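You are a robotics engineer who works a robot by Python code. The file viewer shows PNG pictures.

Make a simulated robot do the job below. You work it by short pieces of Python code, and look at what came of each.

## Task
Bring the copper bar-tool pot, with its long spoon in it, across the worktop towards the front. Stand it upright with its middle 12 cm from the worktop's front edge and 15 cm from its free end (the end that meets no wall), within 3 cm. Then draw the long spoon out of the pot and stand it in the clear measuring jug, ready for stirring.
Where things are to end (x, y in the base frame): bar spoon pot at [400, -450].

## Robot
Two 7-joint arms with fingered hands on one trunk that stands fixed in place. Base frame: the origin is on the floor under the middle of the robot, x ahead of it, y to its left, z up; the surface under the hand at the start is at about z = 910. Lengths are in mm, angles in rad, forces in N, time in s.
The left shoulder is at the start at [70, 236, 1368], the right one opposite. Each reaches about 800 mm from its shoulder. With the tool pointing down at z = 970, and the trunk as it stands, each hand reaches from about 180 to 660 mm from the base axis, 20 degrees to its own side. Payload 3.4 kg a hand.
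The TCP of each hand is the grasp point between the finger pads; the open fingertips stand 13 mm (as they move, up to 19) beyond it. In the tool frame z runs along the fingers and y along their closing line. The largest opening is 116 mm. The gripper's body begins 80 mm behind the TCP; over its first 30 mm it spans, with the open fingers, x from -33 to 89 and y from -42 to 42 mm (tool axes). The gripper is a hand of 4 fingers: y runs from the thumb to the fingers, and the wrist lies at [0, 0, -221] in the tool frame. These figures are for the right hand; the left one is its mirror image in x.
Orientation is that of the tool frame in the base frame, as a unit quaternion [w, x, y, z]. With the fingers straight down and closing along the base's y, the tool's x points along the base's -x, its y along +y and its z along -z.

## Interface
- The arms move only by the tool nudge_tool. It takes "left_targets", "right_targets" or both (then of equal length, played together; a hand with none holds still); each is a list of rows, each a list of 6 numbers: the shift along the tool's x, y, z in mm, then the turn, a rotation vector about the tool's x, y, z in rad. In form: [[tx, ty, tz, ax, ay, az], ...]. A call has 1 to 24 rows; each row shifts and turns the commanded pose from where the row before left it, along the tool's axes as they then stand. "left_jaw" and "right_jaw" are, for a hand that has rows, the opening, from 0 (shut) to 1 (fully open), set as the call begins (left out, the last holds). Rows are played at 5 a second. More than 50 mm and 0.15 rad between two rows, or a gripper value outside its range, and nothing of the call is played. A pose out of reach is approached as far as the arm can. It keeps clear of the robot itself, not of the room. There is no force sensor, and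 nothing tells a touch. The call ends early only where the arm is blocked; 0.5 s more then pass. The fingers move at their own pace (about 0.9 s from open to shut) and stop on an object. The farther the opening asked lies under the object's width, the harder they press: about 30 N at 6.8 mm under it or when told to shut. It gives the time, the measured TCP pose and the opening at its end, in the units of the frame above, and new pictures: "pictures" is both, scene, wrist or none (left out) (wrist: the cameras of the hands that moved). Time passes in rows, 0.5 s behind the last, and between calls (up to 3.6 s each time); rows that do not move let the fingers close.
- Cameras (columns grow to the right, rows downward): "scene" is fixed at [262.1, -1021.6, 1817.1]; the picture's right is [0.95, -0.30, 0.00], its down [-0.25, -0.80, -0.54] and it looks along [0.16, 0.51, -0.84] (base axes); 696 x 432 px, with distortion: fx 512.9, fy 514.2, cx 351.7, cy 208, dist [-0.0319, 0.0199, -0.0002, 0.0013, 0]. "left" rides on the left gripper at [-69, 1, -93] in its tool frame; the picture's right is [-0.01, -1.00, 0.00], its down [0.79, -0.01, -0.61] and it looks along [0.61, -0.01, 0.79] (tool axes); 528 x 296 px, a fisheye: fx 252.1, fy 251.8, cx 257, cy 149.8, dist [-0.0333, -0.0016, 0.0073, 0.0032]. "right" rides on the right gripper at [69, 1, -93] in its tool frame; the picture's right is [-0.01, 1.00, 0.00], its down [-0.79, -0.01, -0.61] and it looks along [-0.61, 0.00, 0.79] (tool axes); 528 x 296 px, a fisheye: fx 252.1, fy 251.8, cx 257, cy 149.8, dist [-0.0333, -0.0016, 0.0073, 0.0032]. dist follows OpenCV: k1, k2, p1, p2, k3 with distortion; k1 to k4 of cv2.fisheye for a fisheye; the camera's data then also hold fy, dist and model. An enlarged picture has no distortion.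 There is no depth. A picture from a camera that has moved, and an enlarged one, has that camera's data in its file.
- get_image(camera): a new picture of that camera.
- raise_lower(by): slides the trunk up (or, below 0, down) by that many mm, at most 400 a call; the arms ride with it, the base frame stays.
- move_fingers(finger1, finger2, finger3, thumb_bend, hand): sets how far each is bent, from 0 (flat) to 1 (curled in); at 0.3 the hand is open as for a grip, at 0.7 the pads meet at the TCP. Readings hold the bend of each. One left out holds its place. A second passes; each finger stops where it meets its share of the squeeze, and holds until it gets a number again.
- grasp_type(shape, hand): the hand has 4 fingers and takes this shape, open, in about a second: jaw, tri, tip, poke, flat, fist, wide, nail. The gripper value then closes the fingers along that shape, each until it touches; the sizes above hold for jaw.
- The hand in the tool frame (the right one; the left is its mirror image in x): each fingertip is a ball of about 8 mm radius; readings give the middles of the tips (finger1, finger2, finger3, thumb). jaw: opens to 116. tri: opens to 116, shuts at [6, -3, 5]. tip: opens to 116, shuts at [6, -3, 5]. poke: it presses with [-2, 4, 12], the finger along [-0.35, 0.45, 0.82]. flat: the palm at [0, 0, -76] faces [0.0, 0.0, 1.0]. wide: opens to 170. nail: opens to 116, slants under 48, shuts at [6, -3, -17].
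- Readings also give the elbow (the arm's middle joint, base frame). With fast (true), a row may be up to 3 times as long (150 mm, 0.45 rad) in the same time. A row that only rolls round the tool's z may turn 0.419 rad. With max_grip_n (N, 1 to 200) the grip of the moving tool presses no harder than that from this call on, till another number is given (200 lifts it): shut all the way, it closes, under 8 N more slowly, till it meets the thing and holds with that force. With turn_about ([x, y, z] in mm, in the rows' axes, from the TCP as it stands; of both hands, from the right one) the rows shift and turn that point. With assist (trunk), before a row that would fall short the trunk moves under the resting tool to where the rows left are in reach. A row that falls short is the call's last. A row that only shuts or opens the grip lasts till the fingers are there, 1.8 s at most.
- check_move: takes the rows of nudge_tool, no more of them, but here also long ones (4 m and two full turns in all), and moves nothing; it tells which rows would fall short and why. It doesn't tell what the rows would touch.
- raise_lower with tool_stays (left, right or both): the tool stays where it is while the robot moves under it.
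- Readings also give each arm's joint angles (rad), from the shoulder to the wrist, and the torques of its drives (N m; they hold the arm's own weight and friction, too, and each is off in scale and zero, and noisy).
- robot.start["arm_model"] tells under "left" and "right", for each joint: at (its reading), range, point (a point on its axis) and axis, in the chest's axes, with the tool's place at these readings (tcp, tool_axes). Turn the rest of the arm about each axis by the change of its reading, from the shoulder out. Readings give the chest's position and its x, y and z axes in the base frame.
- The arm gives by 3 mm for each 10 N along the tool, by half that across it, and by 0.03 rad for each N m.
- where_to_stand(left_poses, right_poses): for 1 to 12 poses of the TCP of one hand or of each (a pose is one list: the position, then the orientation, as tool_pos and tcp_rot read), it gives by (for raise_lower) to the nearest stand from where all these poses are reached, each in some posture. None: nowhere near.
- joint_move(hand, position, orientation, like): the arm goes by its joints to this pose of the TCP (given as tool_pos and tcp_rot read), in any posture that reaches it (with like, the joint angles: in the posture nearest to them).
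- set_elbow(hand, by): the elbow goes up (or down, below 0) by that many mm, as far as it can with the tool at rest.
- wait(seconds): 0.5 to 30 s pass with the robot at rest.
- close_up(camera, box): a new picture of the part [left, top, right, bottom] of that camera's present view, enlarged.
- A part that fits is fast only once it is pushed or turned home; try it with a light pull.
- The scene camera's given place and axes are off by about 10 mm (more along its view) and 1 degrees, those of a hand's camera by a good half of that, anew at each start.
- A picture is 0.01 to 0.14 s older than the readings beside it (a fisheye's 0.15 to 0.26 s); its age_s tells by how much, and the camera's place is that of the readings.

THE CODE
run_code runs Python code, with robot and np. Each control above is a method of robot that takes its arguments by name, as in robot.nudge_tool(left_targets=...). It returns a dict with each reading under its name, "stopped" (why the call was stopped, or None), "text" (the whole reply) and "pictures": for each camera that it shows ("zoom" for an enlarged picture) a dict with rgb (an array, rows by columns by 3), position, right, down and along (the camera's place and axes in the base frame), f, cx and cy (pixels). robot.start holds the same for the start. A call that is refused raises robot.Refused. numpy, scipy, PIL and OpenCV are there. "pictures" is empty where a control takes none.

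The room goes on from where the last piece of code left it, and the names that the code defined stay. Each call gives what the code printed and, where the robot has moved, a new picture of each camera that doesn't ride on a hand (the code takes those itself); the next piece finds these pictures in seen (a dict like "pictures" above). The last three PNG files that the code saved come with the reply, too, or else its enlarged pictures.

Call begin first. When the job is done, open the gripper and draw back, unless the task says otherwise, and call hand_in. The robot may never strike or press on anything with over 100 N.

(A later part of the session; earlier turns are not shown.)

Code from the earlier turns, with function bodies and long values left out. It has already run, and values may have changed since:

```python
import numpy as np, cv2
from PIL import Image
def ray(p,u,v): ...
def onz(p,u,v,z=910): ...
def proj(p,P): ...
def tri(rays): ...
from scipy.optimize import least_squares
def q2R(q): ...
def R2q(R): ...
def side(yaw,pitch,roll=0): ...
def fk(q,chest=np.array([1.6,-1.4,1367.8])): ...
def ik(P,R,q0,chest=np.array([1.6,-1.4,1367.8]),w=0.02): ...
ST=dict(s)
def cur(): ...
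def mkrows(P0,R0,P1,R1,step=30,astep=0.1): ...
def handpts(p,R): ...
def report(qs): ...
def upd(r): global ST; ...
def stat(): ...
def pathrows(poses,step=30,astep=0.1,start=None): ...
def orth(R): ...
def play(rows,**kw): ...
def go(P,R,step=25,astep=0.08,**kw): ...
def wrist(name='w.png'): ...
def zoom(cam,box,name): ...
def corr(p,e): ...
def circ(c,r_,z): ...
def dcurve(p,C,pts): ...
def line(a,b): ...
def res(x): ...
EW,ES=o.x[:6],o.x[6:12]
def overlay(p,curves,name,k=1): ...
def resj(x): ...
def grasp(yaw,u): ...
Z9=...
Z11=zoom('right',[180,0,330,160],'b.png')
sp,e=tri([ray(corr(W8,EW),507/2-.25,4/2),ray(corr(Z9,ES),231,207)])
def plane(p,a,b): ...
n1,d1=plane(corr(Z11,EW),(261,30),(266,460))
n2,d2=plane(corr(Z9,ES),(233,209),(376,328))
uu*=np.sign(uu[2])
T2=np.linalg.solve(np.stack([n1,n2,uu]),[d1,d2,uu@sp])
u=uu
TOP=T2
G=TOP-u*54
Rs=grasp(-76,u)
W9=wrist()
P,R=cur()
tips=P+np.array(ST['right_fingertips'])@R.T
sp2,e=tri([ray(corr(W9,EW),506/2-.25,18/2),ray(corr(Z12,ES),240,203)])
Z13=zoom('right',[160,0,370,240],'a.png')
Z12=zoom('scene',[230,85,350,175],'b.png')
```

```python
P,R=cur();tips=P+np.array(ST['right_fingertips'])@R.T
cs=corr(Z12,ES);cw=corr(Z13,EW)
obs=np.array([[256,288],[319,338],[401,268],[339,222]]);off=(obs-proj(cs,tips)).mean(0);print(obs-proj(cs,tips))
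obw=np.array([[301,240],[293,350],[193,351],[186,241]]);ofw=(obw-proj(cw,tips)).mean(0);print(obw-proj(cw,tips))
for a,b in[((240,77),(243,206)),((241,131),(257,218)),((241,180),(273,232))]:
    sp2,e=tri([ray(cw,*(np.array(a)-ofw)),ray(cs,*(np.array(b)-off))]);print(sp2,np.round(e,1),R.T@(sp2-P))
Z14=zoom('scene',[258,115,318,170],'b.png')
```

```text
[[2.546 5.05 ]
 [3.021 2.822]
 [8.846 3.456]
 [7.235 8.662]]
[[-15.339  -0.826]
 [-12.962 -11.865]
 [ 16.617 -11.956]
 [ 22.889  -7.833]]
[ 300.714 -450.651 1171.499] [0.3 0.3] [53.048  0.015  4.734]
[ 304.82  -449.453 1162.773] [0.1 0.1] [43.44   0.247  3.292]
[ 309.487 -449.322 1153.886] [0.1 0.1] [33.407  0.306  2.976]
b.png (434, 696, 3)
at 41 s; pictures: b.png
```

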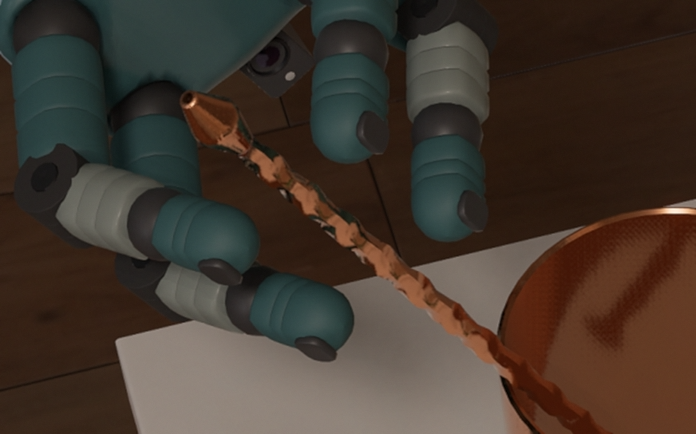

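```python
play([[0]*6]*3,right_jaw=0.0,max_grip_n=15)
print(ST['right_fingertips'],ST['right_bend'])
Z13=zoom('right',[160,0,370,240],'a.png')
Z12=zoom('scene',[230,85,370,190],'b.png')
```

```text
42.8 [325.4, -447.1, 1124.4] [0.326, 0.394, -0.534, 0.673] w 1.7 q [-0.443, 0.012, -0.024, 2.077, 1.459, 1.407, 0.443] chest [2.1, -2.1, 1369.0]
[[18.9, 7.5, 3.6], [-19.7, 7.3, 3.7], [-19.1, -7.6, 4.3], [19.1, -8.0, 3.8]] [0.7, 0.7, 0.7, 0.69]
a.png (528, 528, 3)
b.png (434, 696, 3)
at 43 s; pictures: scene, a.png, b.png
```

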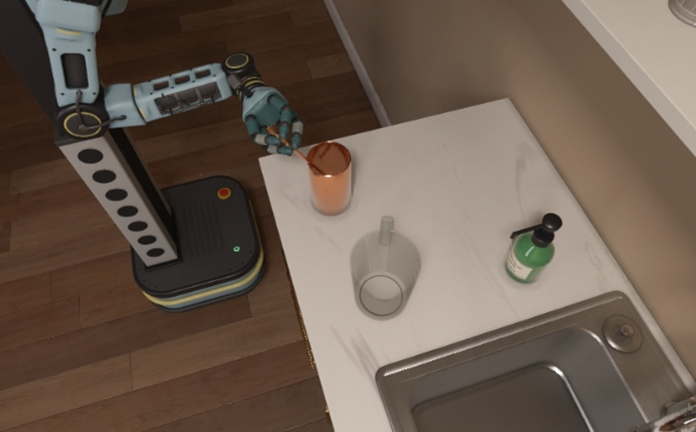

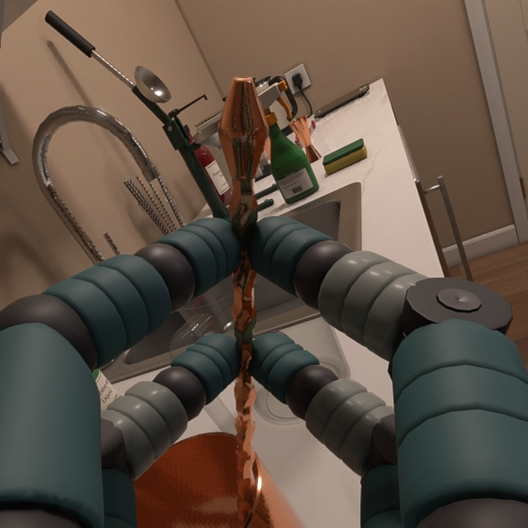

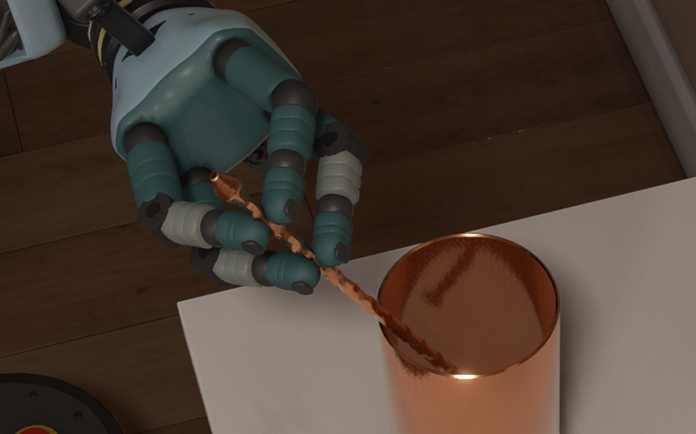

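```python
play([[5,0,0,0,0,0]]*4)
print(ST['right_fingertips'])
Z13=zoom('right',[160,0,370,240],'a.png')
Z12=zoom('scene',[230,85,370,190],'b.png')
```

```text
44.0 [314.3, -447.4, 1142.9] [0.324, 0.394, -0.534, 0.674] w 2.2 q [-0.483, 0.009, -0.023, 2.161, 1.464, 1.398, 0.4] chest [2.1, -2.2, 1369.0]
[[19.4, 8.9, 4.6], [-19.7, 7.3, 3.7], [-19.1, -7.6, 4.3], [19.1, -8.0, 3.8]]
a.png (528, 528, 3)
b.png (434, 696, 3)
at 44 s; pictures: scene, a.png, b.png
```

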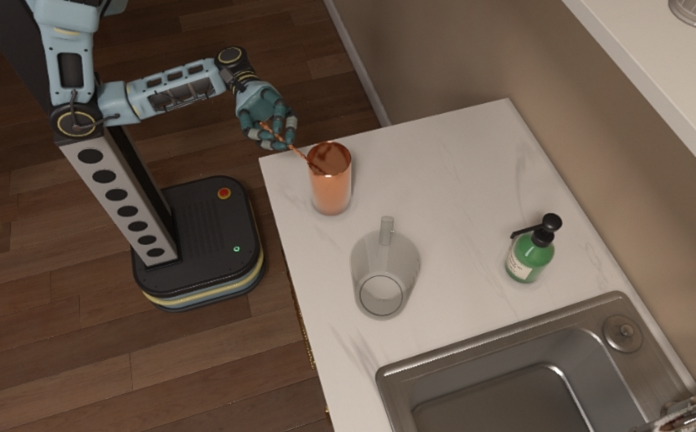

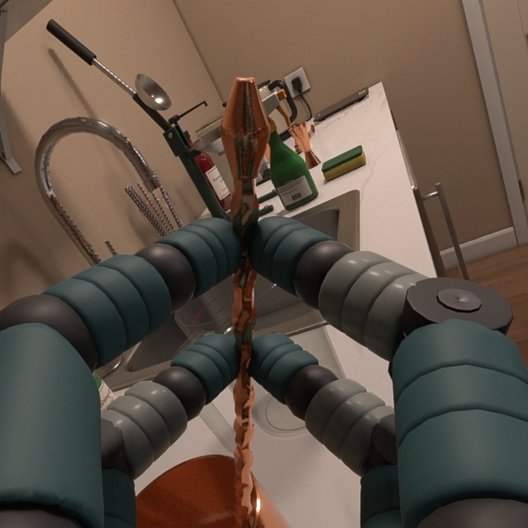

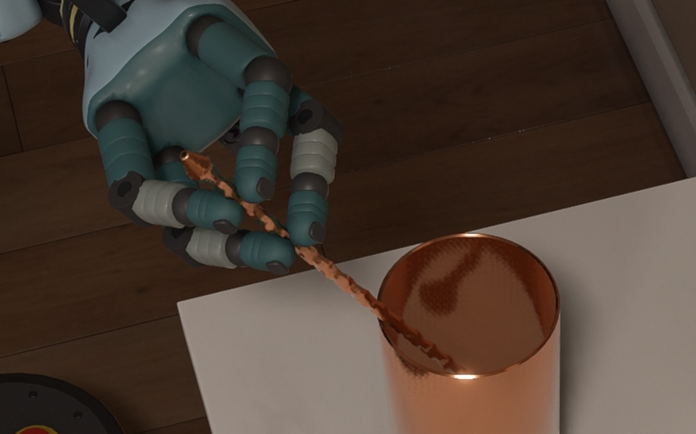

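```python
Rv=side(-79,0);zv=Rv[:,2]
Pv=np.array([402,-450,1185.])-zv*3
rows=pathrows([(Pv,Rv),(Pv+[0,0,140],Rv),([431,-683,1325],Rv),([431,-683,1160],Rv)],1000,3)
print(robot.check_move(right_targets=rows)['text'])
go(Pv,Rv,10,0.04)
Z13=zoom('right',[160,0,370,296],'a.png')
Z12=zoom('scene',[250,70,410,220],'b.png')
```

```text
every row is in reach
right fingertips at the last pose, as now bent (base frame): [[424.0, -689.0, 1178.0], [425.0, -688.0, 1140.0], [441.0, -686.0, 1140.0], [441.0, -685.0, 1178.0]]
47.2 [402.6, -446.8, 1184.1] [0.449, 0.546, -0.449, 0.546] w 1.3 q [-0.115, -0.058, 0.003, 2.086, 1.599, 1.363, -0.405] chest [2.9, -1.8, 1369.8]
a.png (528, 528, 3)
b.png (434, 696, 3)
at 47 s; pictures: scene, a.png, b.png
```

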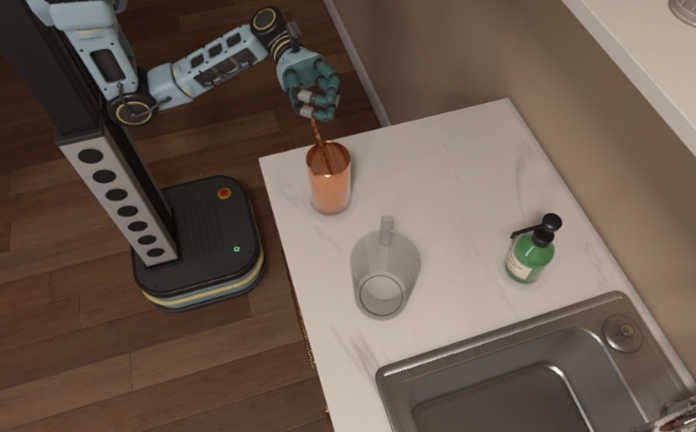

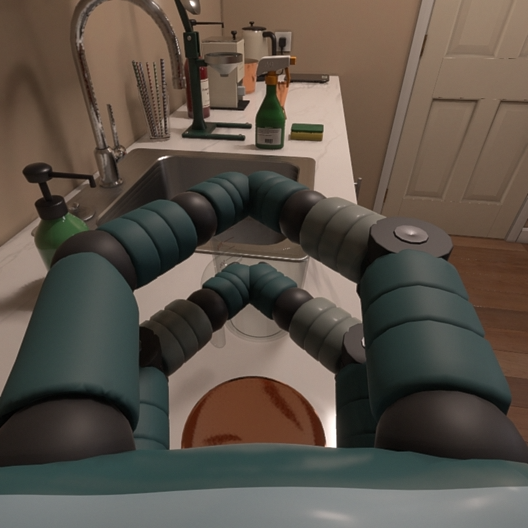

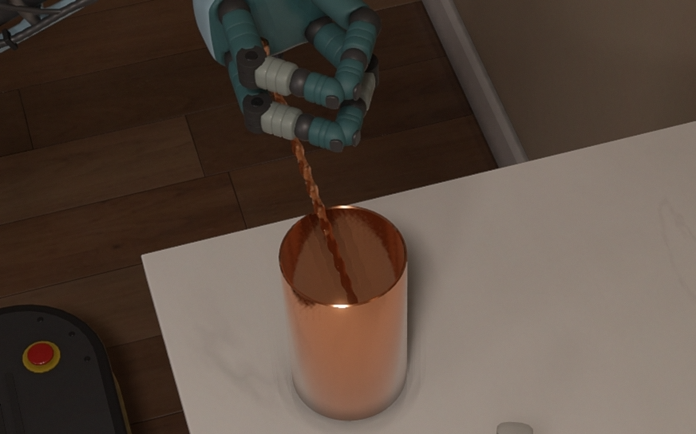

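```python
print(ST['right_fingertips'],ST['right_bend'])
Z15=zoom('scene',[270,55,370,185],'a.png')
overlay(corr(Z12,ES),[circ((402,-450),41,1048.4)[::10],circ((402,-450),40.2,910)[::10]],'b.png',2)
L=robot.get_image(camera='left')['pictures']['left']
print(proj(L,[[402,-450,1048],[380,-400,1170]]))
Zl=zoom('left',[400,0,528,130],'w.png')
```

```text
[[18.7, 5.2, 2.3], [-18.3, 4.4, 2.7], [-18.7, -3.3, 2.5], [19.9, -5.6, 2.9]] [0.72, 0.72, 0.73, 0.74]
a.png (434, 696, 3)
[[456.849  90.45 ]
 [472.597 127.507]]
w.png (528, 528, 3)
at 47 s; pictures: a.png, b.png, w.png
```

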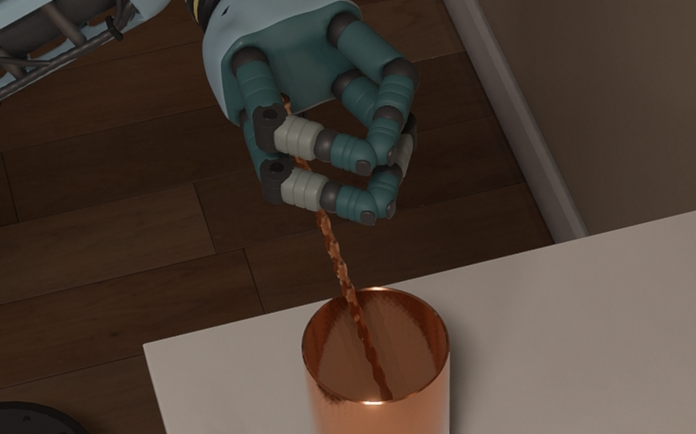

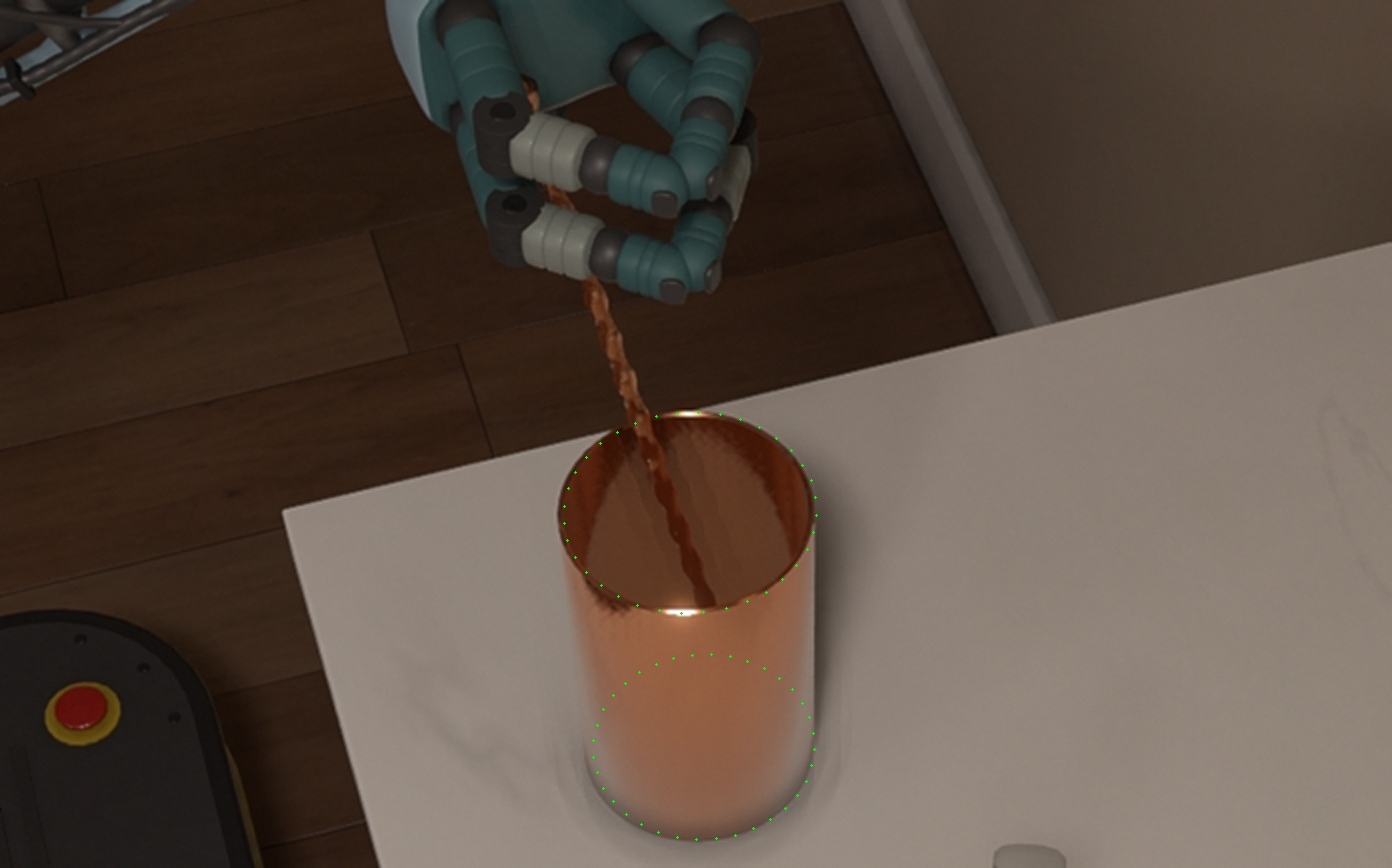

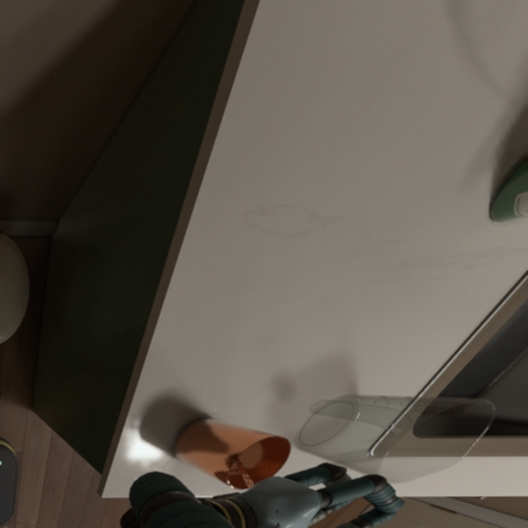

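```python
cs=corr(Z15,ES);P,R=cur()
n_,d_=plane(cs,(286,100),(386,396))
o_,dd=ray(cs,286,99)
for zt in(1185,1190,1195,1200,1204):
    T=o_+dd*(zt-o_[2])/dd[2]
    sol=[]
    rr=np.sqrt(max(292**2-(zt-914)**2,0))
    Bc=circ(T[:2],rr,914);e=Bc@n_-d_
    for i in np.where(e[:-1]*e[1:]<0)[0]:
        B=Bc[i];Q_=T+(B-T)*(zt-1165)/(zt-914)
        sol.append((B.round(),np.linalg.norm(B[:2]-[401,-450]).round(),(R.T@(Q_-P)).round()))
    print(T.round(),sol)
print(Z13['f'])
```

```text
[ 376. -388. 1185.] [(array([ 422., -289.,  914.]), np.float64(162.0), array([-19.,  10., -69.])), (array([ 417., -489.,  914.]), np.float64(42.0), array([-19.,  13., -55.]))]
[ 376. -393. 1190.] [(array([ 422., -310.,  914.]), np.float64(142.0), array([-19.,  11., -65.])), (array([ 417., -479.,  914.]), np.float64(33.0), array([-19.,  14., -50.]))]
[ 375. -398. 1195.] [(array([ 421., -334.,  914.]), np.float64(118.0), array([-19.,  12., -59.])), (array([ 418., -465.,  914.]), np.float64(22.0), array([-19.,  15., -45.]))]
[ 374. -403. 1200.] [(array([ 420., -367.,  914.]), np.float64(85.0), array([-19.,  13., -52.])), (array([ 418., -442.,  914.]), np.float64(19.0), array([-19.,  15., -43.]))]
[ 373. -407. 1204.] []
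354.5
at 47 s; pictures: none, as the robot has not moved
```

```python
G0=np.array([325.5,-450,1124.])
Pe=G0+u*10+Rs[:,2]*28
P,R=cur()
rows=mkrows(P,R,Pe,Rs,6,0.03);print(len(rows))
play(rows[:len(rows)//2])
Za_=zoom('scene',[250,70,390,200],'a.png')
play(rows[len(rows)//2:])
Z12=zoom('scene',[230,85,370,215],'b.png')
W=wrist()
```

```text
17
49.3 [368.1, -459.8, 1163.1] [0.397, 0.478, -0.493, 0.608] w 1.3 q [-0.278, -0.019, 0.03, 2.115, 1.566, 1.333, -0.037] chest [3.0, -1.1, 1368.6]
a.png (434, 696, 3)
51.5 [325.9, -476.3, 1135.6] [0.33, 0.393, -0.536, 0.67] w 1.3 q [-0.433, 0.016, 0.07, 2.105, 1.518, 1.332, 0.403] chest [2.9, -1.3, 1368.6]
b.png (434, 696, 3)
at 51 s; pictures: scene, a.png, b.png, w.png
```

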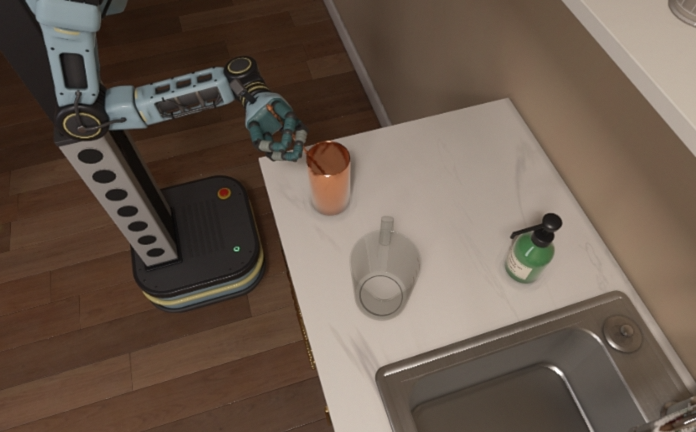

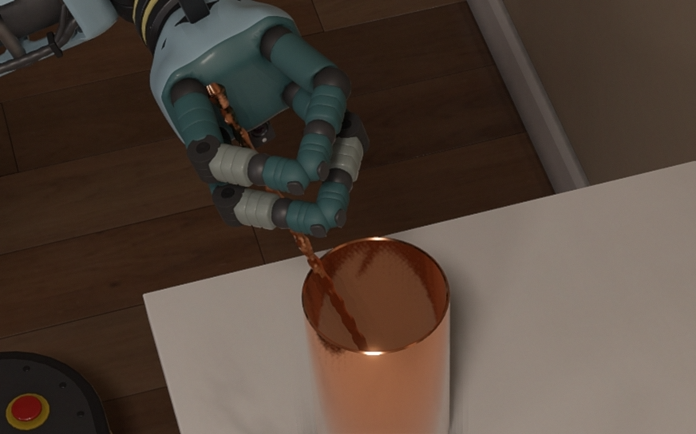

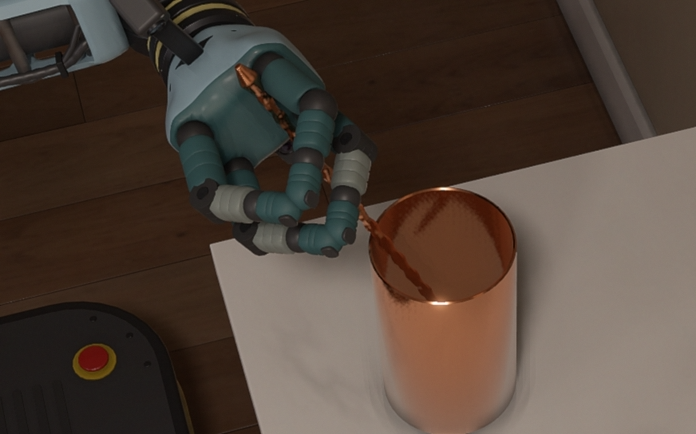

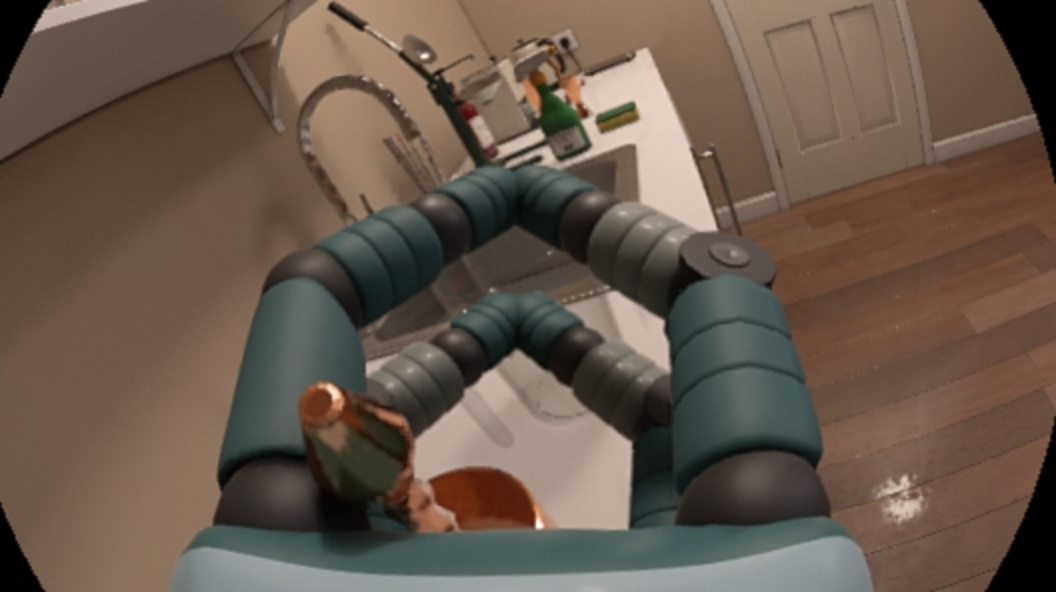

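```python
play([[0]*6]*3,right_jaw=0.8)
play([[0,0,-5,0,0,0]]*10)
Wa=wrist('a.png')
Z12=zoom('scene',[230,85,370,215],'b.png')
```

```text
52.8 [325.9, -476.4, 1135.5] [0.329, 0.393, -0.536, 0.67] w 90.6 q [-0.433, 0.016, 0.07, 2.105, 1.518, 1.332, 0.403] chest [3.0, -1.2, 1368.6]
55.2 [317.3, -429.3, 1130.3] [0.329, 0.393, -0.536, 0.67] w 90.6 q [-0.469, -0.035, -0.065, 2.11, 1.401, 1.424, 0.426] chest [2.9, -0.9, 1368.3]
b.png (434, 696, 3)
at 55 s; pictures: scene, a.png, b.png
```

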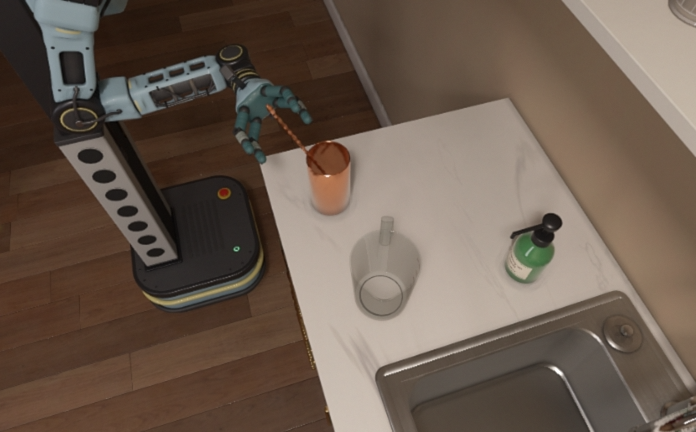

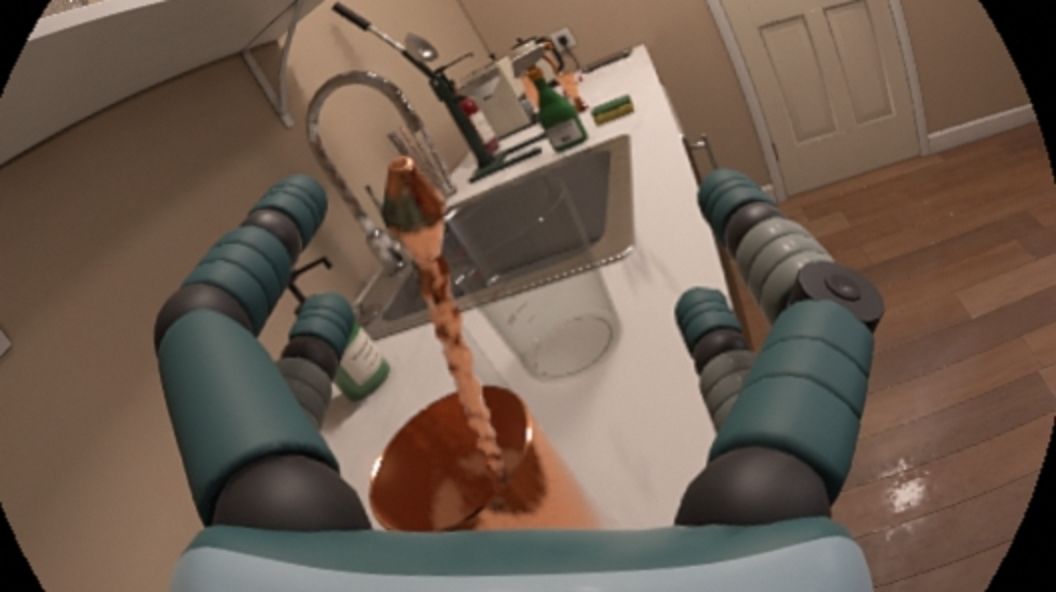

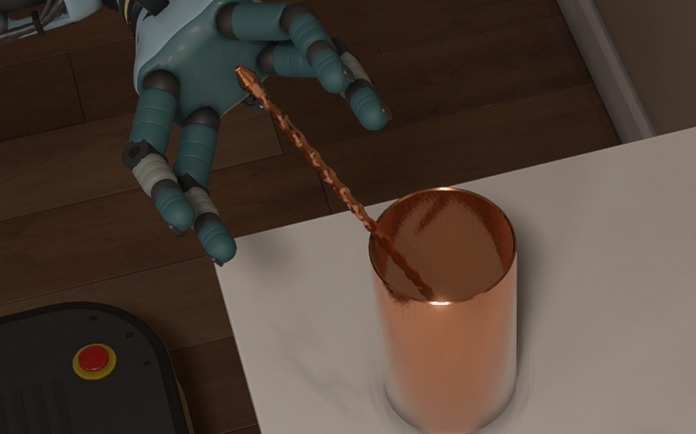

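```python
P,R=cur()
go([335,-315,1125],R,15)
Wb=wrist('a.png')
ims=[]
for sh in ['tri','tip','nail','flat']:
    upd(robot.grasp_type(shape=sh,hand='right'));print(sh,'open',ST['right_fingertips'],ST['right_bend'])
    for j in (0.15,0.0):
        r=upd(robot.nudge_tool(right_targets=[[0]*6]*2,right_jaw=j,max_grip_n=15));print('  ',j,ST['right_fingertips'],ST['right_bend'],ST['right_grip_width'])
    ims.append(robot.close_up(camera='right',box=[130,40,390,270])['pictures']['zoom']['rgb'])
Image.fromarray(np.vstack([np.hstack(ims[:2]),np.hstack(ims[2:])])).save('b.png')
upd(robot.grasp_type(shape='jaw',hand='right'));stat()
```

```text
57.3 [335.2, -311.4, 1124.8] [0.331, 0.393, -0.536, 0.67] w 90.6 q [-0.347, -0.138, -0.363, 1.929, 1.199, 1.67, 0.398] chest [3.9, 0.1, 1368.1]
tri open [[19.1, 65.4, 3.6], [-19.6, 65.3, 5.1], [-19.4, -65.2, 3.9], [18.8, -66.0, 3.8]] [0.31, 0.3, 0.31, 0.31]
   0.15 [[18.3, 16.1, 5.5], [-18.8, 17.6, 5.5], [-18.6, -16.6, 5.1], [18.8, -16.9, 5.4]] [0.64, 0.64, 0.64, 0.65] 15.8
   0.0 [[18.5, 7.3, 4.5], [-18.3, 5.2, 5.4], [-18.8, -5.3, 4.4], [18.5, -4.0, 4.3]] [0.71, 0.71, 0.71, 0.7] 0.1
tip open [[19.3, 59.8, 6.9], [-19.6, 60.4, 5.9], [-18.7, -61.1, 6.4], [19.1, -63.0, 6.1]] [0.34, 0.34, 0.33, 0.31]
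   0.15 [[18.6, 15.4, 3.6], [-19.0, 14.6, 3.3], [-18.8, -15.1, 4.5], [19.4, -15.1, 3.5]] [0.65, 0.65, 0.66, 0.64] 17.1
   0.0 [[19.3, 5.7, 4.7], [-19.2, 5.4, 3.4], [-18.2, -5.6, 4.1], [19.4, -4.7, 3.9]] [0.71, 0.71, 0.71, 0.7] 0.1
nail open [[19.2, 59.1, 6.8], [-18.1, 57.8, 6.2], [-19.0, -61.6, 5.9], [18.8, -58.9, 6.7]] [0.35, 0.35, 0.33, 0.32]
   0.15 [[19.6, 15.9, -17.8], [-19.1, 16.1, -18.2], [-18.5, -16.3, -18.2], [18.6, -16.1, -16.3]] [0.7, 0.7, 0.7, 0.48] 16.9
   0.0 [[19.6, 5.9, -18.0], [-19.5, 5.1, -19.3], [-18.4, -5.5, -18.9], [18.4, -4.5, -18.0]] [0.77, 0.77, 0.77, 0.56] 0.0
flat open [[18.3, 29.9, 13.2], [-19.3, 11.4, 12.7], [-18.8, -10.9, 13.3], [19.1, 19.7, 2.3]] [0.52, 0.64, 0.64, 0.0]
   0.15 [[19.2, 30.8, 14.6], [-18.9, 10.0, 13.0], [-18.8, -10.9, 13.3], [19.1, 19.4, 3.1]] [0.51, 0.64, 0.64, 0.0] 0.0
   0.0 [[19.2, 30.8, 14.6], [-18.9, 10.0, 13.0], [-18.8, -10.9, 13.3], [19.1, 19.4, 3.1]] [0.51, 0.64, 0.64, 0.0] 0.0
78.5 [335.1, -311.7, 1124.7] [0.329, 0.393, -0.535, 0.671] w 116.3 q [-0.347, -0.138, -0.361, 1.929, 1.201, 1.669, 0.398] chest [3.8, -0.1, 1368.1]
at 79 s; pictures: scene, a.png, b.png
```

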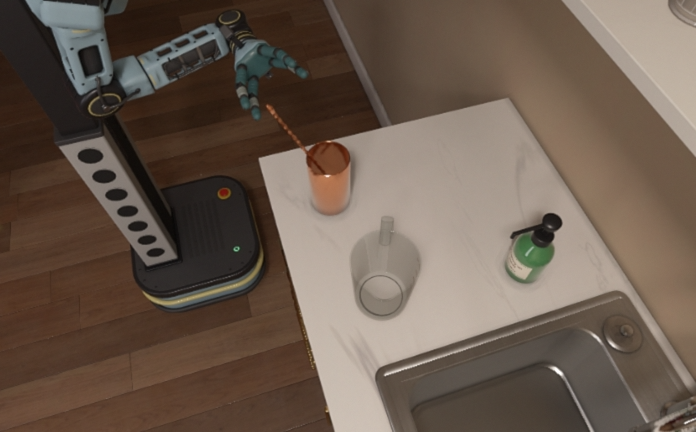

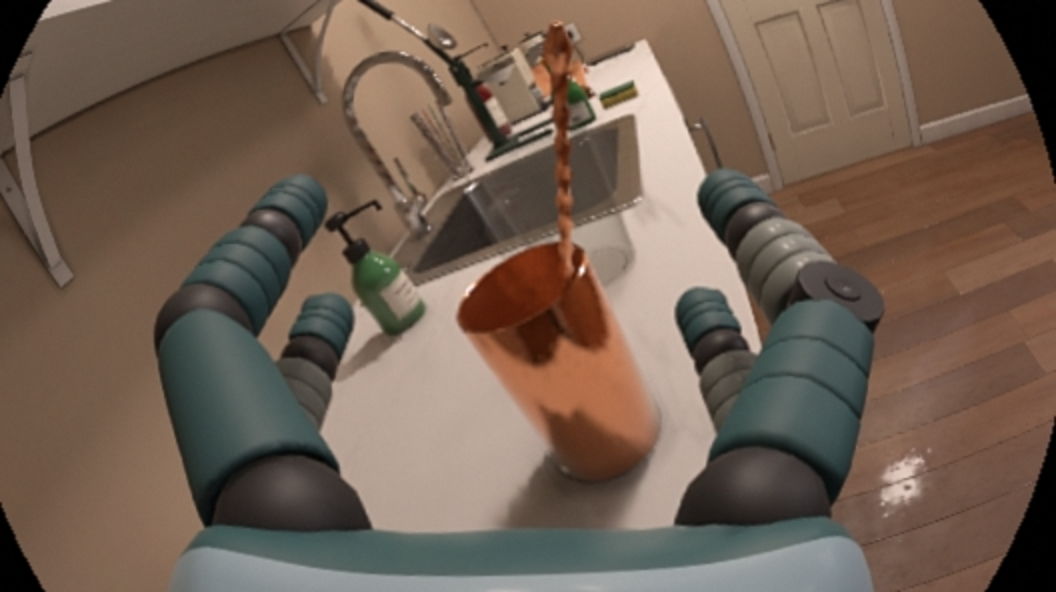

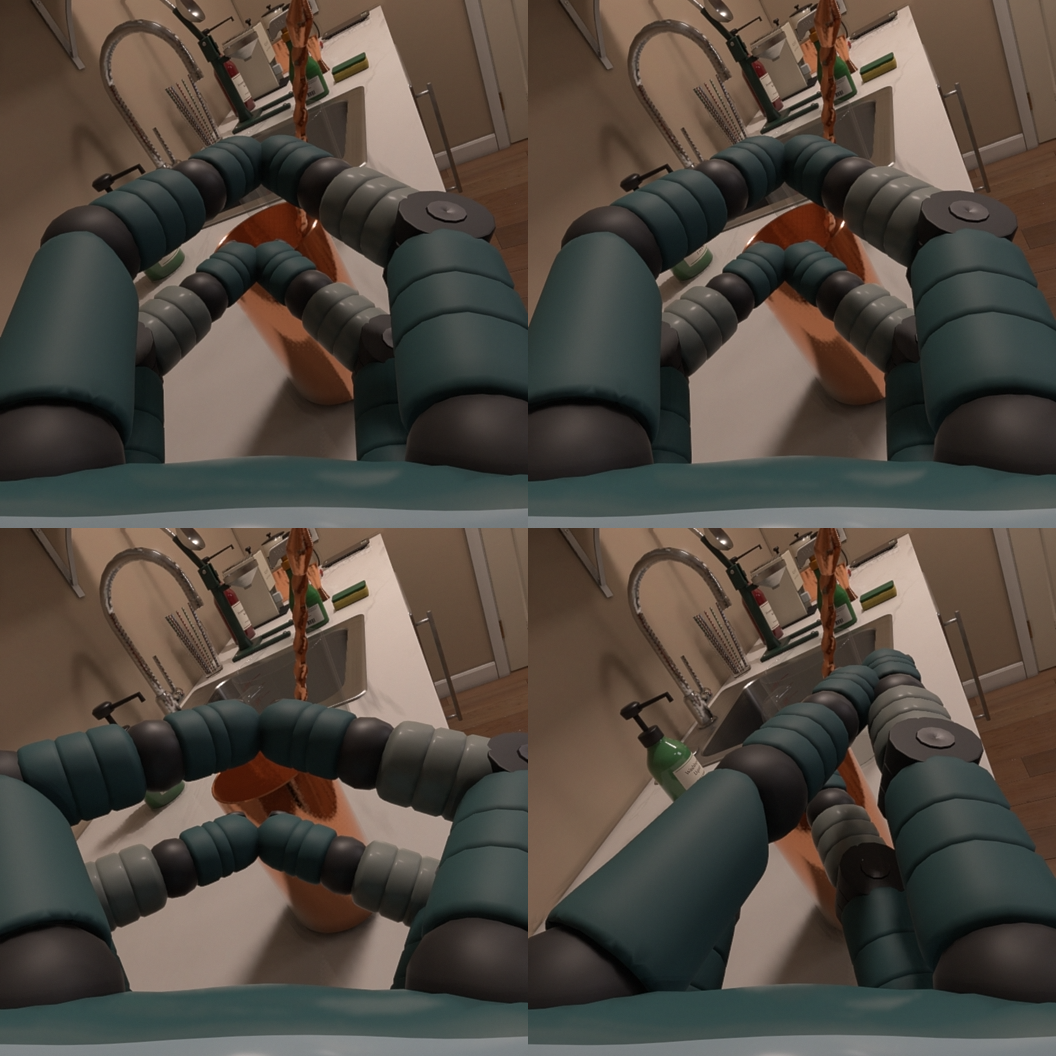

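```python
Zw=zoom('right',[220,0,340,170],'a.png')
Zs=zoom('scene',[255,95,355,185],'b.png')
for a in (Zw,):
    print(a['f'])
views=[(corr(Wa,EW),(401/2-.25,163/2-.25),[(401/2-.25,163/2-.25),(445/2-.25,320/2-.25),(494/2-.25,462/2-.25)]),
       (corr(Wb,EW),(557/2-.25,22/2-.25),[(557/2-.25,22/2-.25),(563/2-.25,160/2-.25),(567/2-.25,255/2-.25)]),
       (corr(Z12,ES),(240,69),[(240,69),(373,228),(428,295)])]
def fitline(views,x0):
    def f(x):
        T=x[:3];uu=np.array([x[3],x[4],1.]);uu/=np.linalg.norm(uu);o=[]
        for c,top,pts in views:
            if top is not None:
                o_,d=ray(c,*top);o+=list(np.cross(T-o_,d))
            for p_ in pts:
                o_,d=ray(c,*p_);n=np.cross(d,uu);o.append((T-o_)@n/np.linalg.norm(n))
        return np.array(o)
    o=least_squares(f,x0);uu=np.array([o.x[3],o.x[4],1.]);uu/=np.linalg.norm(uu)
    return o.x[:3],uu,o.fun
T2,uu,e=fitline(views,[318,-400,1172,-.45,.27]);print(T2,uu,e.round(1))
for z in(1048,914):
    Q_=T2-uu*(T2[2]-z)/uu[2];print(Q_,np.linalg.norm(Q_[:2]-[401,-450]))
for yaw in (-80,-90,-100,-110):
    Rs2=grasp(yaw,uu);G=T2-uu*54;q=np.array(ST['right_joint angles'])
    for nm,P_ in(('pre',G-Rs2[:,2]*60),('g',G)):
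        q,e=ik(P_,Rs2,q);print(yaw,nm,Rs2[:,2],q.round(2),round(e,3))
```

```text
a.png (528, 528, 3)
b.png (434, 696, 3)
654.4
[ 312.337 -405.927 1170.532] [-0.429  0.289  0.856] [ 1.   0.8 -1.4 -1.7 -0.4  0.8  0.1 -0.   1.3  1.1  1.2  0.4  1.4  0.2
  0.3 -0.3  0.3  1. ]
[ 373.745 -447.368 1048.   ] 27.382082684839602
[ 440.9   -492.686  914.   ] 58.43059881962426
-80 pre [ 0.021 -0.944  0.33 ] [-0.22 -0.05 -0.2   1.65  1.16  1.77  0.49] 0.0
-80 g [ 0.021 -0.944  0.33 ] [-0.24  0.04 -0.1   1.76  1.25  1.67  0.46] 0.0
-90 pre [-0.13  -0.957  0.259] [-0.09 -0.12 -0.15  1.59  1.19  1.86  0.46] 0.0
-90 g [-0.13  -0.957  0.259] [-0.13 -0.03 -0.06  1.71  1.27  1.75  0.43] 0.0
-100 pre [-0.27  -0.945  0.184] [ 0.04 -0.16 -0.09  1.51  1.22  1.94  0.44] 0.0
-100 g [-0.27  -0.945  0.184] [-0.03 -0.07 -0.01  1.65  1.29  1.84  0.4 ] 0.0
-110 pre [-0.399 -0.911  0.108] [ 0.17 -0.26  0.06  1.43  1.18  1.96  0.46] 0.0
-110 g [-0.399 -0.911  0.108] [ 0.09 -0.19  0.12  1.59  1.24  1.85  0.41] 0.0
at 79 s; pictures: a.png, b.png
```

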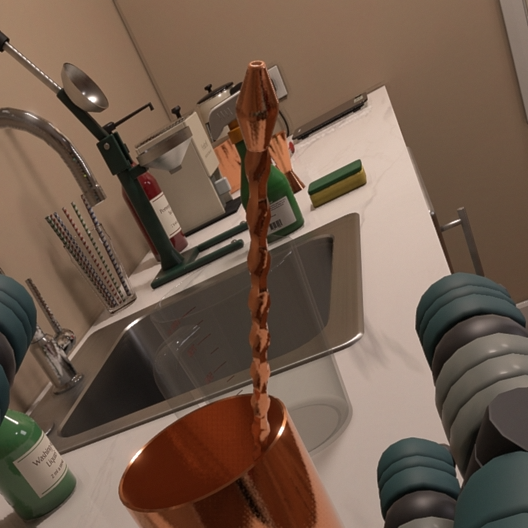

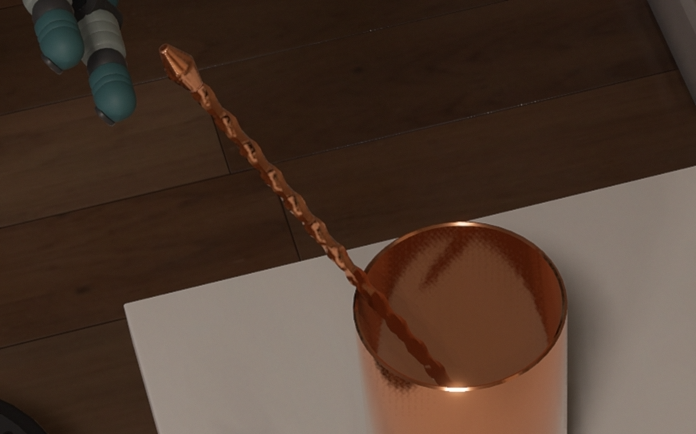

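```python
views+= [(corr(Zw,EW),(257,63),[(257,63),(257,152),(259,300),(261,440)]),(corr(Zs,ES),(163,47),[(163,47),(197,85),(355,277),(442,378)])]
def fitline2(views,x0,pc=(401.3,-450)):
    def f(x):
        T=x[:3];uu=np.array([x[3],x[4],1.]);uu/=np.linalg.norm(uu);o=[]
        for c,top,pts in views:
            if top is not None:
                o_,d=ray(c,*top);o+=list(np.cross(T-o_,d)/2)
            for p_ in pts:
                o_,d=ray(c,*p_);n=np.cross(d,uu);o.append((T-o_)@n/np.linalg.norm(n)/2)
        Q_=T-uu*(T[2]-1048)/uu[2];B=T-uu*(T[2]-914)/uu[2]
        o+=[(np.linalg.norm(Q_[:2]-pc)-37)/0.7,(np.linalg.norm(B[:2]-pc)-35)/3]
        return np.array(o)
    o=least_squares(f,x0);uu=np.array([o.x[3],o.x[4],1.]);uu/=np.linalg.norm(uu)
    return o.x[:3],uu,o.fun
T2,uu,e=fitline2(views,[318,-400,1172,-.45,.27]);print(T2,uu,e.round(1))
for z in(1048,914):
    Q_=T2-uu*(T2[2]-z)/uu[2];print(Q_,np.linalg.norm(Q_[:2]-[401,-450]))
Rs2=grasp(-88,uu);G=T2-uu*54;print(Rs2,G)
rows=pathrows([(G-Rs2[:,2]*50,Rs2)],12,0.05)
t=robot.check_move(right_targets=rows)['text'];print(t)
if 'every row' in t:
    play(rows,right_jaw=0.35)
    Zw2=zoom('right',[160,0,370,240],'a.png')
    Zs2=zoom('scene',[235,75,355,165],'b.png')
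```

```text
[ 311.815 -404.074 1170.476] [-0.413  0.21   0.886] [ 0.4  0.3 -0.9 -1.1 -0.8 -1.   0.  -0.   0.8  0.7  1.2  1.3  0.  -0.1
 -0.1 -0.1  0.1  0.4  0.3  0.   0.1 -0.   0.2  0.5  0.8  0.8  0.3  0.4
  0.1 -0.2  0.3  0.  -0.6 -0.5]
[ 368.87  -433.029 1048.   ] 36.33642084644165
[ 431.293 -464.709  914.   ] 33.6754676918136
[[-0.413 -0.909 -0.059]
 [ 0.21  -0.032 -0.977]
 [ 0.886 -0.416  0.204]] [ 334.112 -415.39  1122.613]
every row is in reach
right fingertips at the last pose, as now bent (base frame): [[273.0, -373.0, 1105.0], [287.0, -380.0, 1071.0], [402.0, -375.0, 1123.0], [384.0, -368.0, 1156.0]]
80.4 [336.6, -367.5, 1111.5] [0.436, 0.322, -0.543, 0.642] w 36.7 q [-0.188, -0.138, -0.154, 1.735, 1.199, 1.758, 0.407] chest [4.1, -0.3, 1368.1]
a.png (528, 528, 3)
b.png (434, 696, 3)
at 80 s; pictures: scene, a.png, b.png
```

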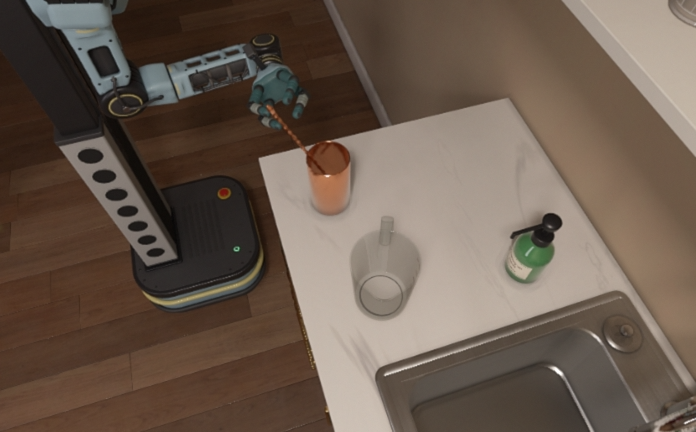

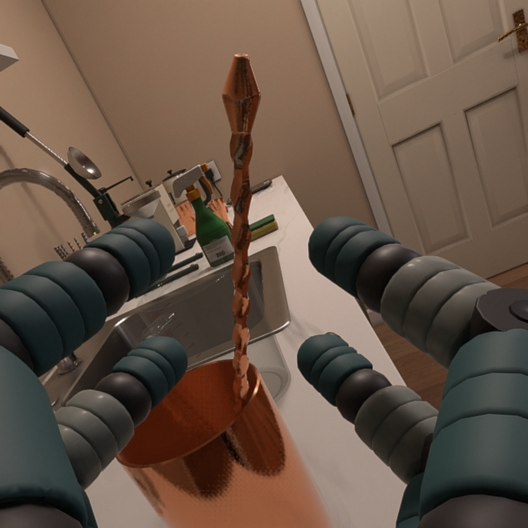

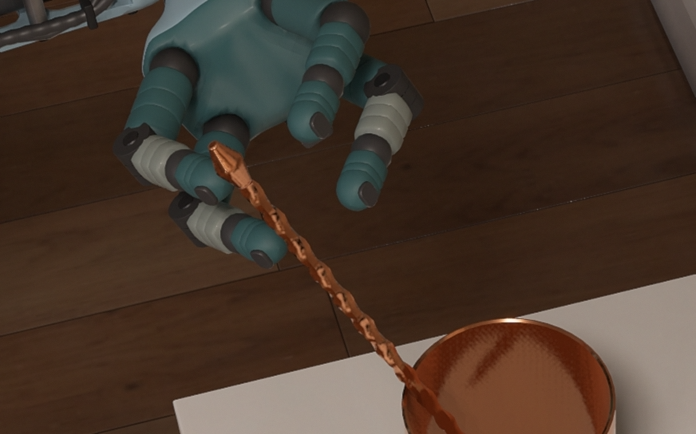

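```python
play([[0,-0.1,11.2,0,0,0]]*4)
play([[0]*6]*2,right_jaw=0.16)
print(ST['right_fingertips'])
Zw3=zoom('right',[160,0,370,240],'a.png')
Zs3=zoom('scene',[252,98,318,160],'b.png')
P,R=cur();tips=P+np.array(ST['right_fingertips'])@R.T
print(proj(corr(Zs3,ES),tips),proj(corr(Zw3,EW),tips),Zs3['f'])
Image.fromarray(Zs3['rgb']).resize((1392,868),Image.BICUBIC).save('b.png')
Image.fromarray(Zw3['rgb']).resize((1056,1056),Image.BICUBIC).save('a.png')
```

```text
81.8 [335.2, -412.5, 1121.8] [0.436, 0.321, -0.544, 0.641] w 39.8 q [-0.206, -0.063, -0.082, 1.808, 1.281, 1.688, 0.382] chest [3.1, -0.8, 1368.2]
83.1 [335.1, -412.1, 1121.8] [0.436, 0.321, -0.544, 0.641] w 17.1 q [-0.206, -0.063, -0.082, 1.808, 1.281, 1.688, 0.38] chest [3.1, -0.5, 1368.2]
[[19.4, 14.8, 4.7], [-19.1, 16.0, 3.6], [-18.8, -14.9, 4.3], [19.3, -16.4, 3.8]]
a.png (528, 528, 3)
b.png (434, 696, 3)
[[259.341 180.706]
 [339.592 278.352]
 [440.099 218.701]
 [363.391 115.177]] [[300.017 238.267]
 [295.597 362.149]
 [190.325 361.104]
 [171.252 241.824]] 3581.9
at 83 s; pictures: scene, b.png, a.png
```

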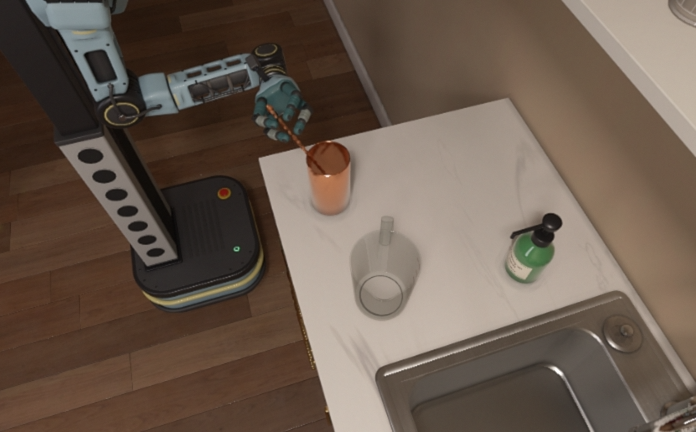

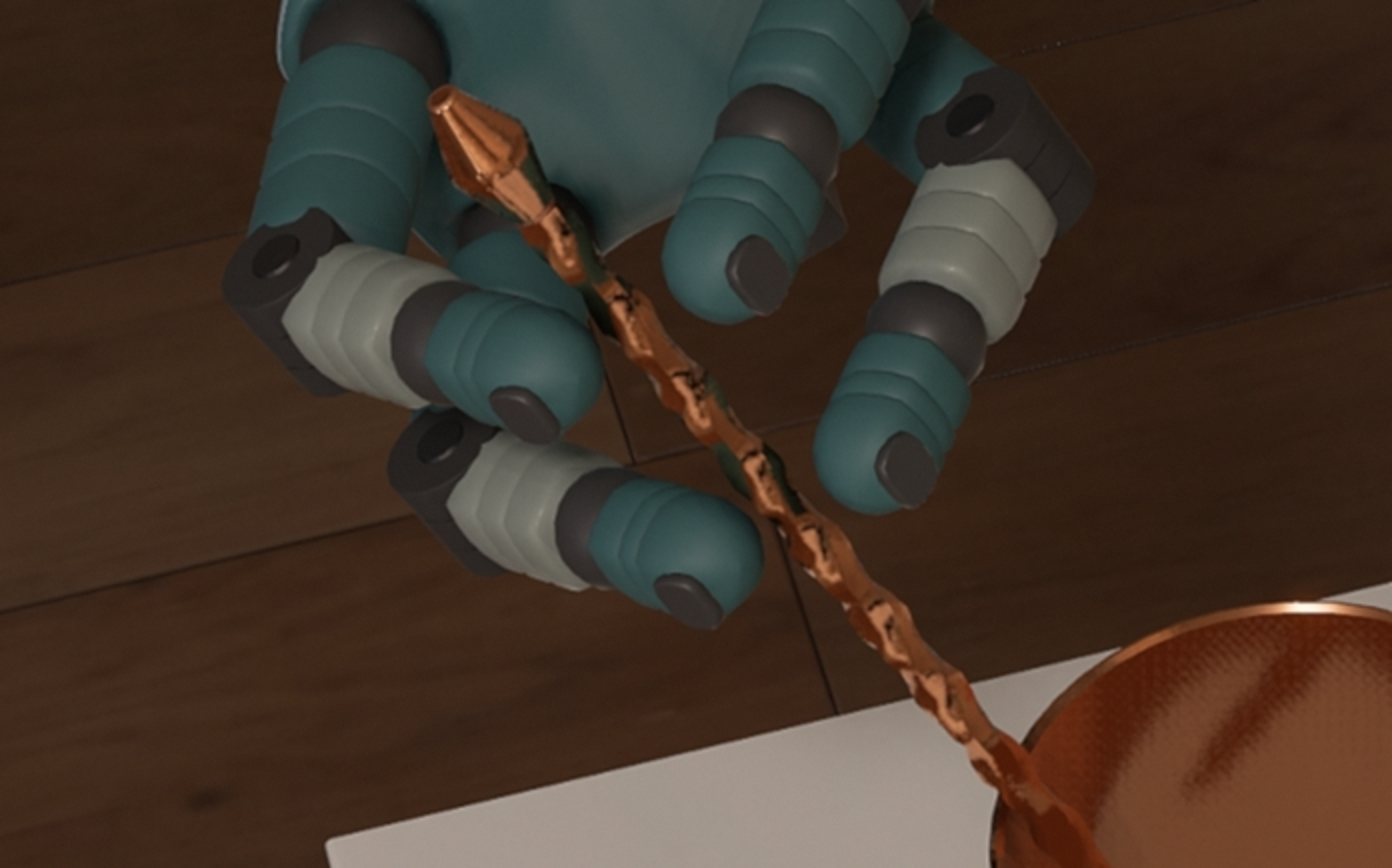

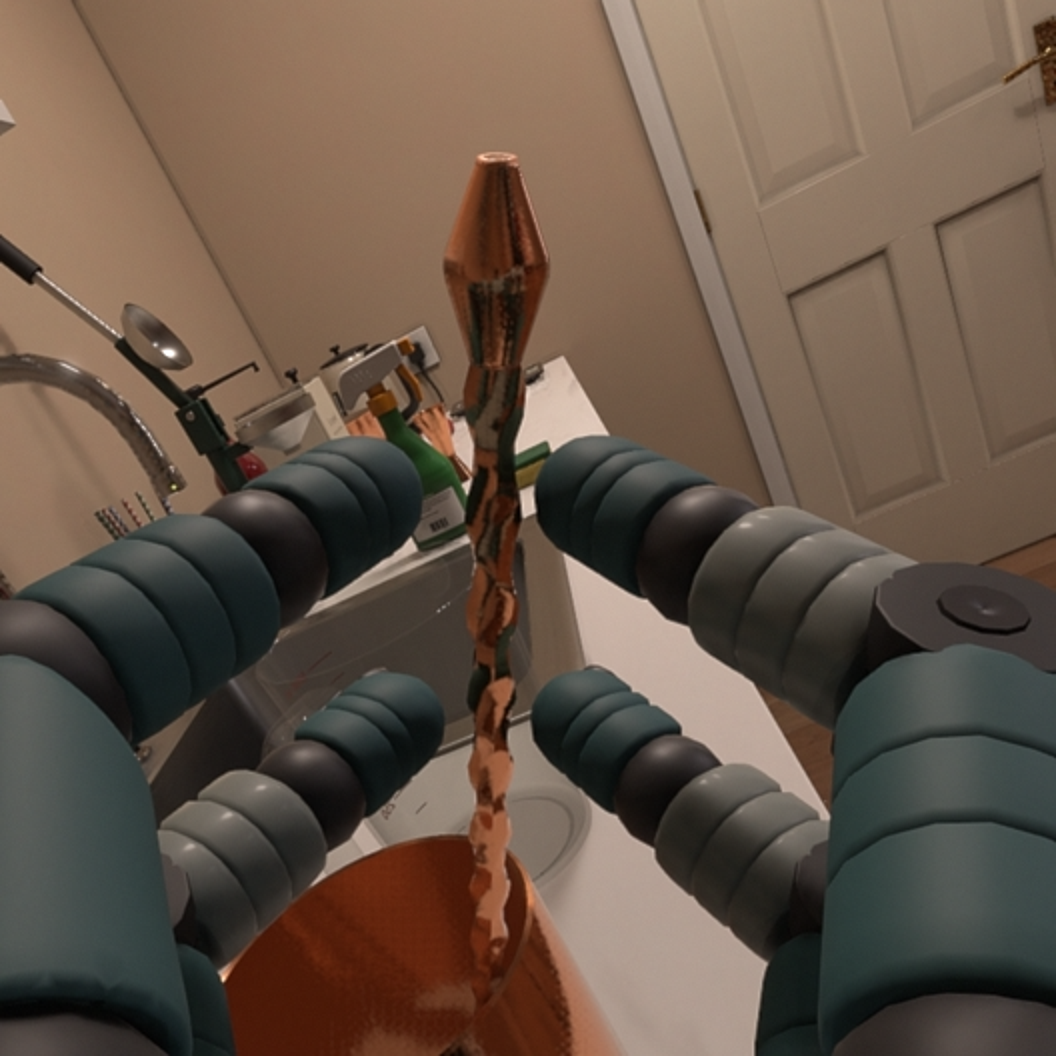

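```python
play([[0]*6]*2,right_jaw=0.55)
PV=[]
def snap():
    robot.wait(seconds=0.5)
    z=robot.close_up(camera='right',box=[205,0,305,215])['pictures']['zoom'];PV.append((z,cur()))
snap()
play([[0,0,0,-0.07,0,0]]*3,turn_about=[0,0,4.5]);snap()
play([[0,0,0,0.08,0,0]]*6,turn_about=[0,0,4.5]);snap()
play([[0,0,0,0.08,0,0]]*4,turn_about=[0,0,4.5]);snap()
ims=[cv2.resize(z['rgb'],None,fx=2,fy=2,interpolation=cv2.INTER_CUBIC) for z,_ in PV]
print([ (z['f'],z['cx'],z['cy'],z['rgb'].shape) for z,_ in PV])
Image.fromarray(np.hstack([im[:,378:678] for im in ims])).save('a.png')
```

```text
84.1 [335.1, -412.1, 1121.8] [0.436, 0.321, -0.544, 0.641] w 63.2 q [-0.206, -0.063, -0.082, 1.808, 1.281, 1.688, 0.38] chest [3.1, -0.5, 1368.2]
85.7 [335.8, -412.0, 1123.0] [-0.465, -0.277, 0.605, -0.584] w 62.9 q [-0.063, -0.138, -0.009, 1.731, 1.292, 1.789, 0.346] chest [3.6, -0.4, 1368.2]
87.9 [336.4, -412.8, 1121.7] [0.389, 0.378, -0.452, 0.707] w 62.9 q [-0.386, 0.051, -0.131, 1.892, 1.255, 1.539, 0.454] chest [2.9, -0.7, 1368.2]
89.7 [333.2, -412.6, 1119.5] [0.324, 0.436, -0.334, 0.77] w 62.9 q [-0.578, 0.257, -0.155, 1.953, 1.234, 1.417, 0.583] chest [0.3, -1.0, 1368.5]
[(543.9, 269.0, 380.9, (528, 528, 3)), (543.9, 269.0, 380.9, (528, 528, 3)), (543.9, 269.0, 380.9, (528, 528, 3)), (543.9, 269.0, 380.9, (528, 528, 3))]
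at 90 s; pictures: scene, a.png
```

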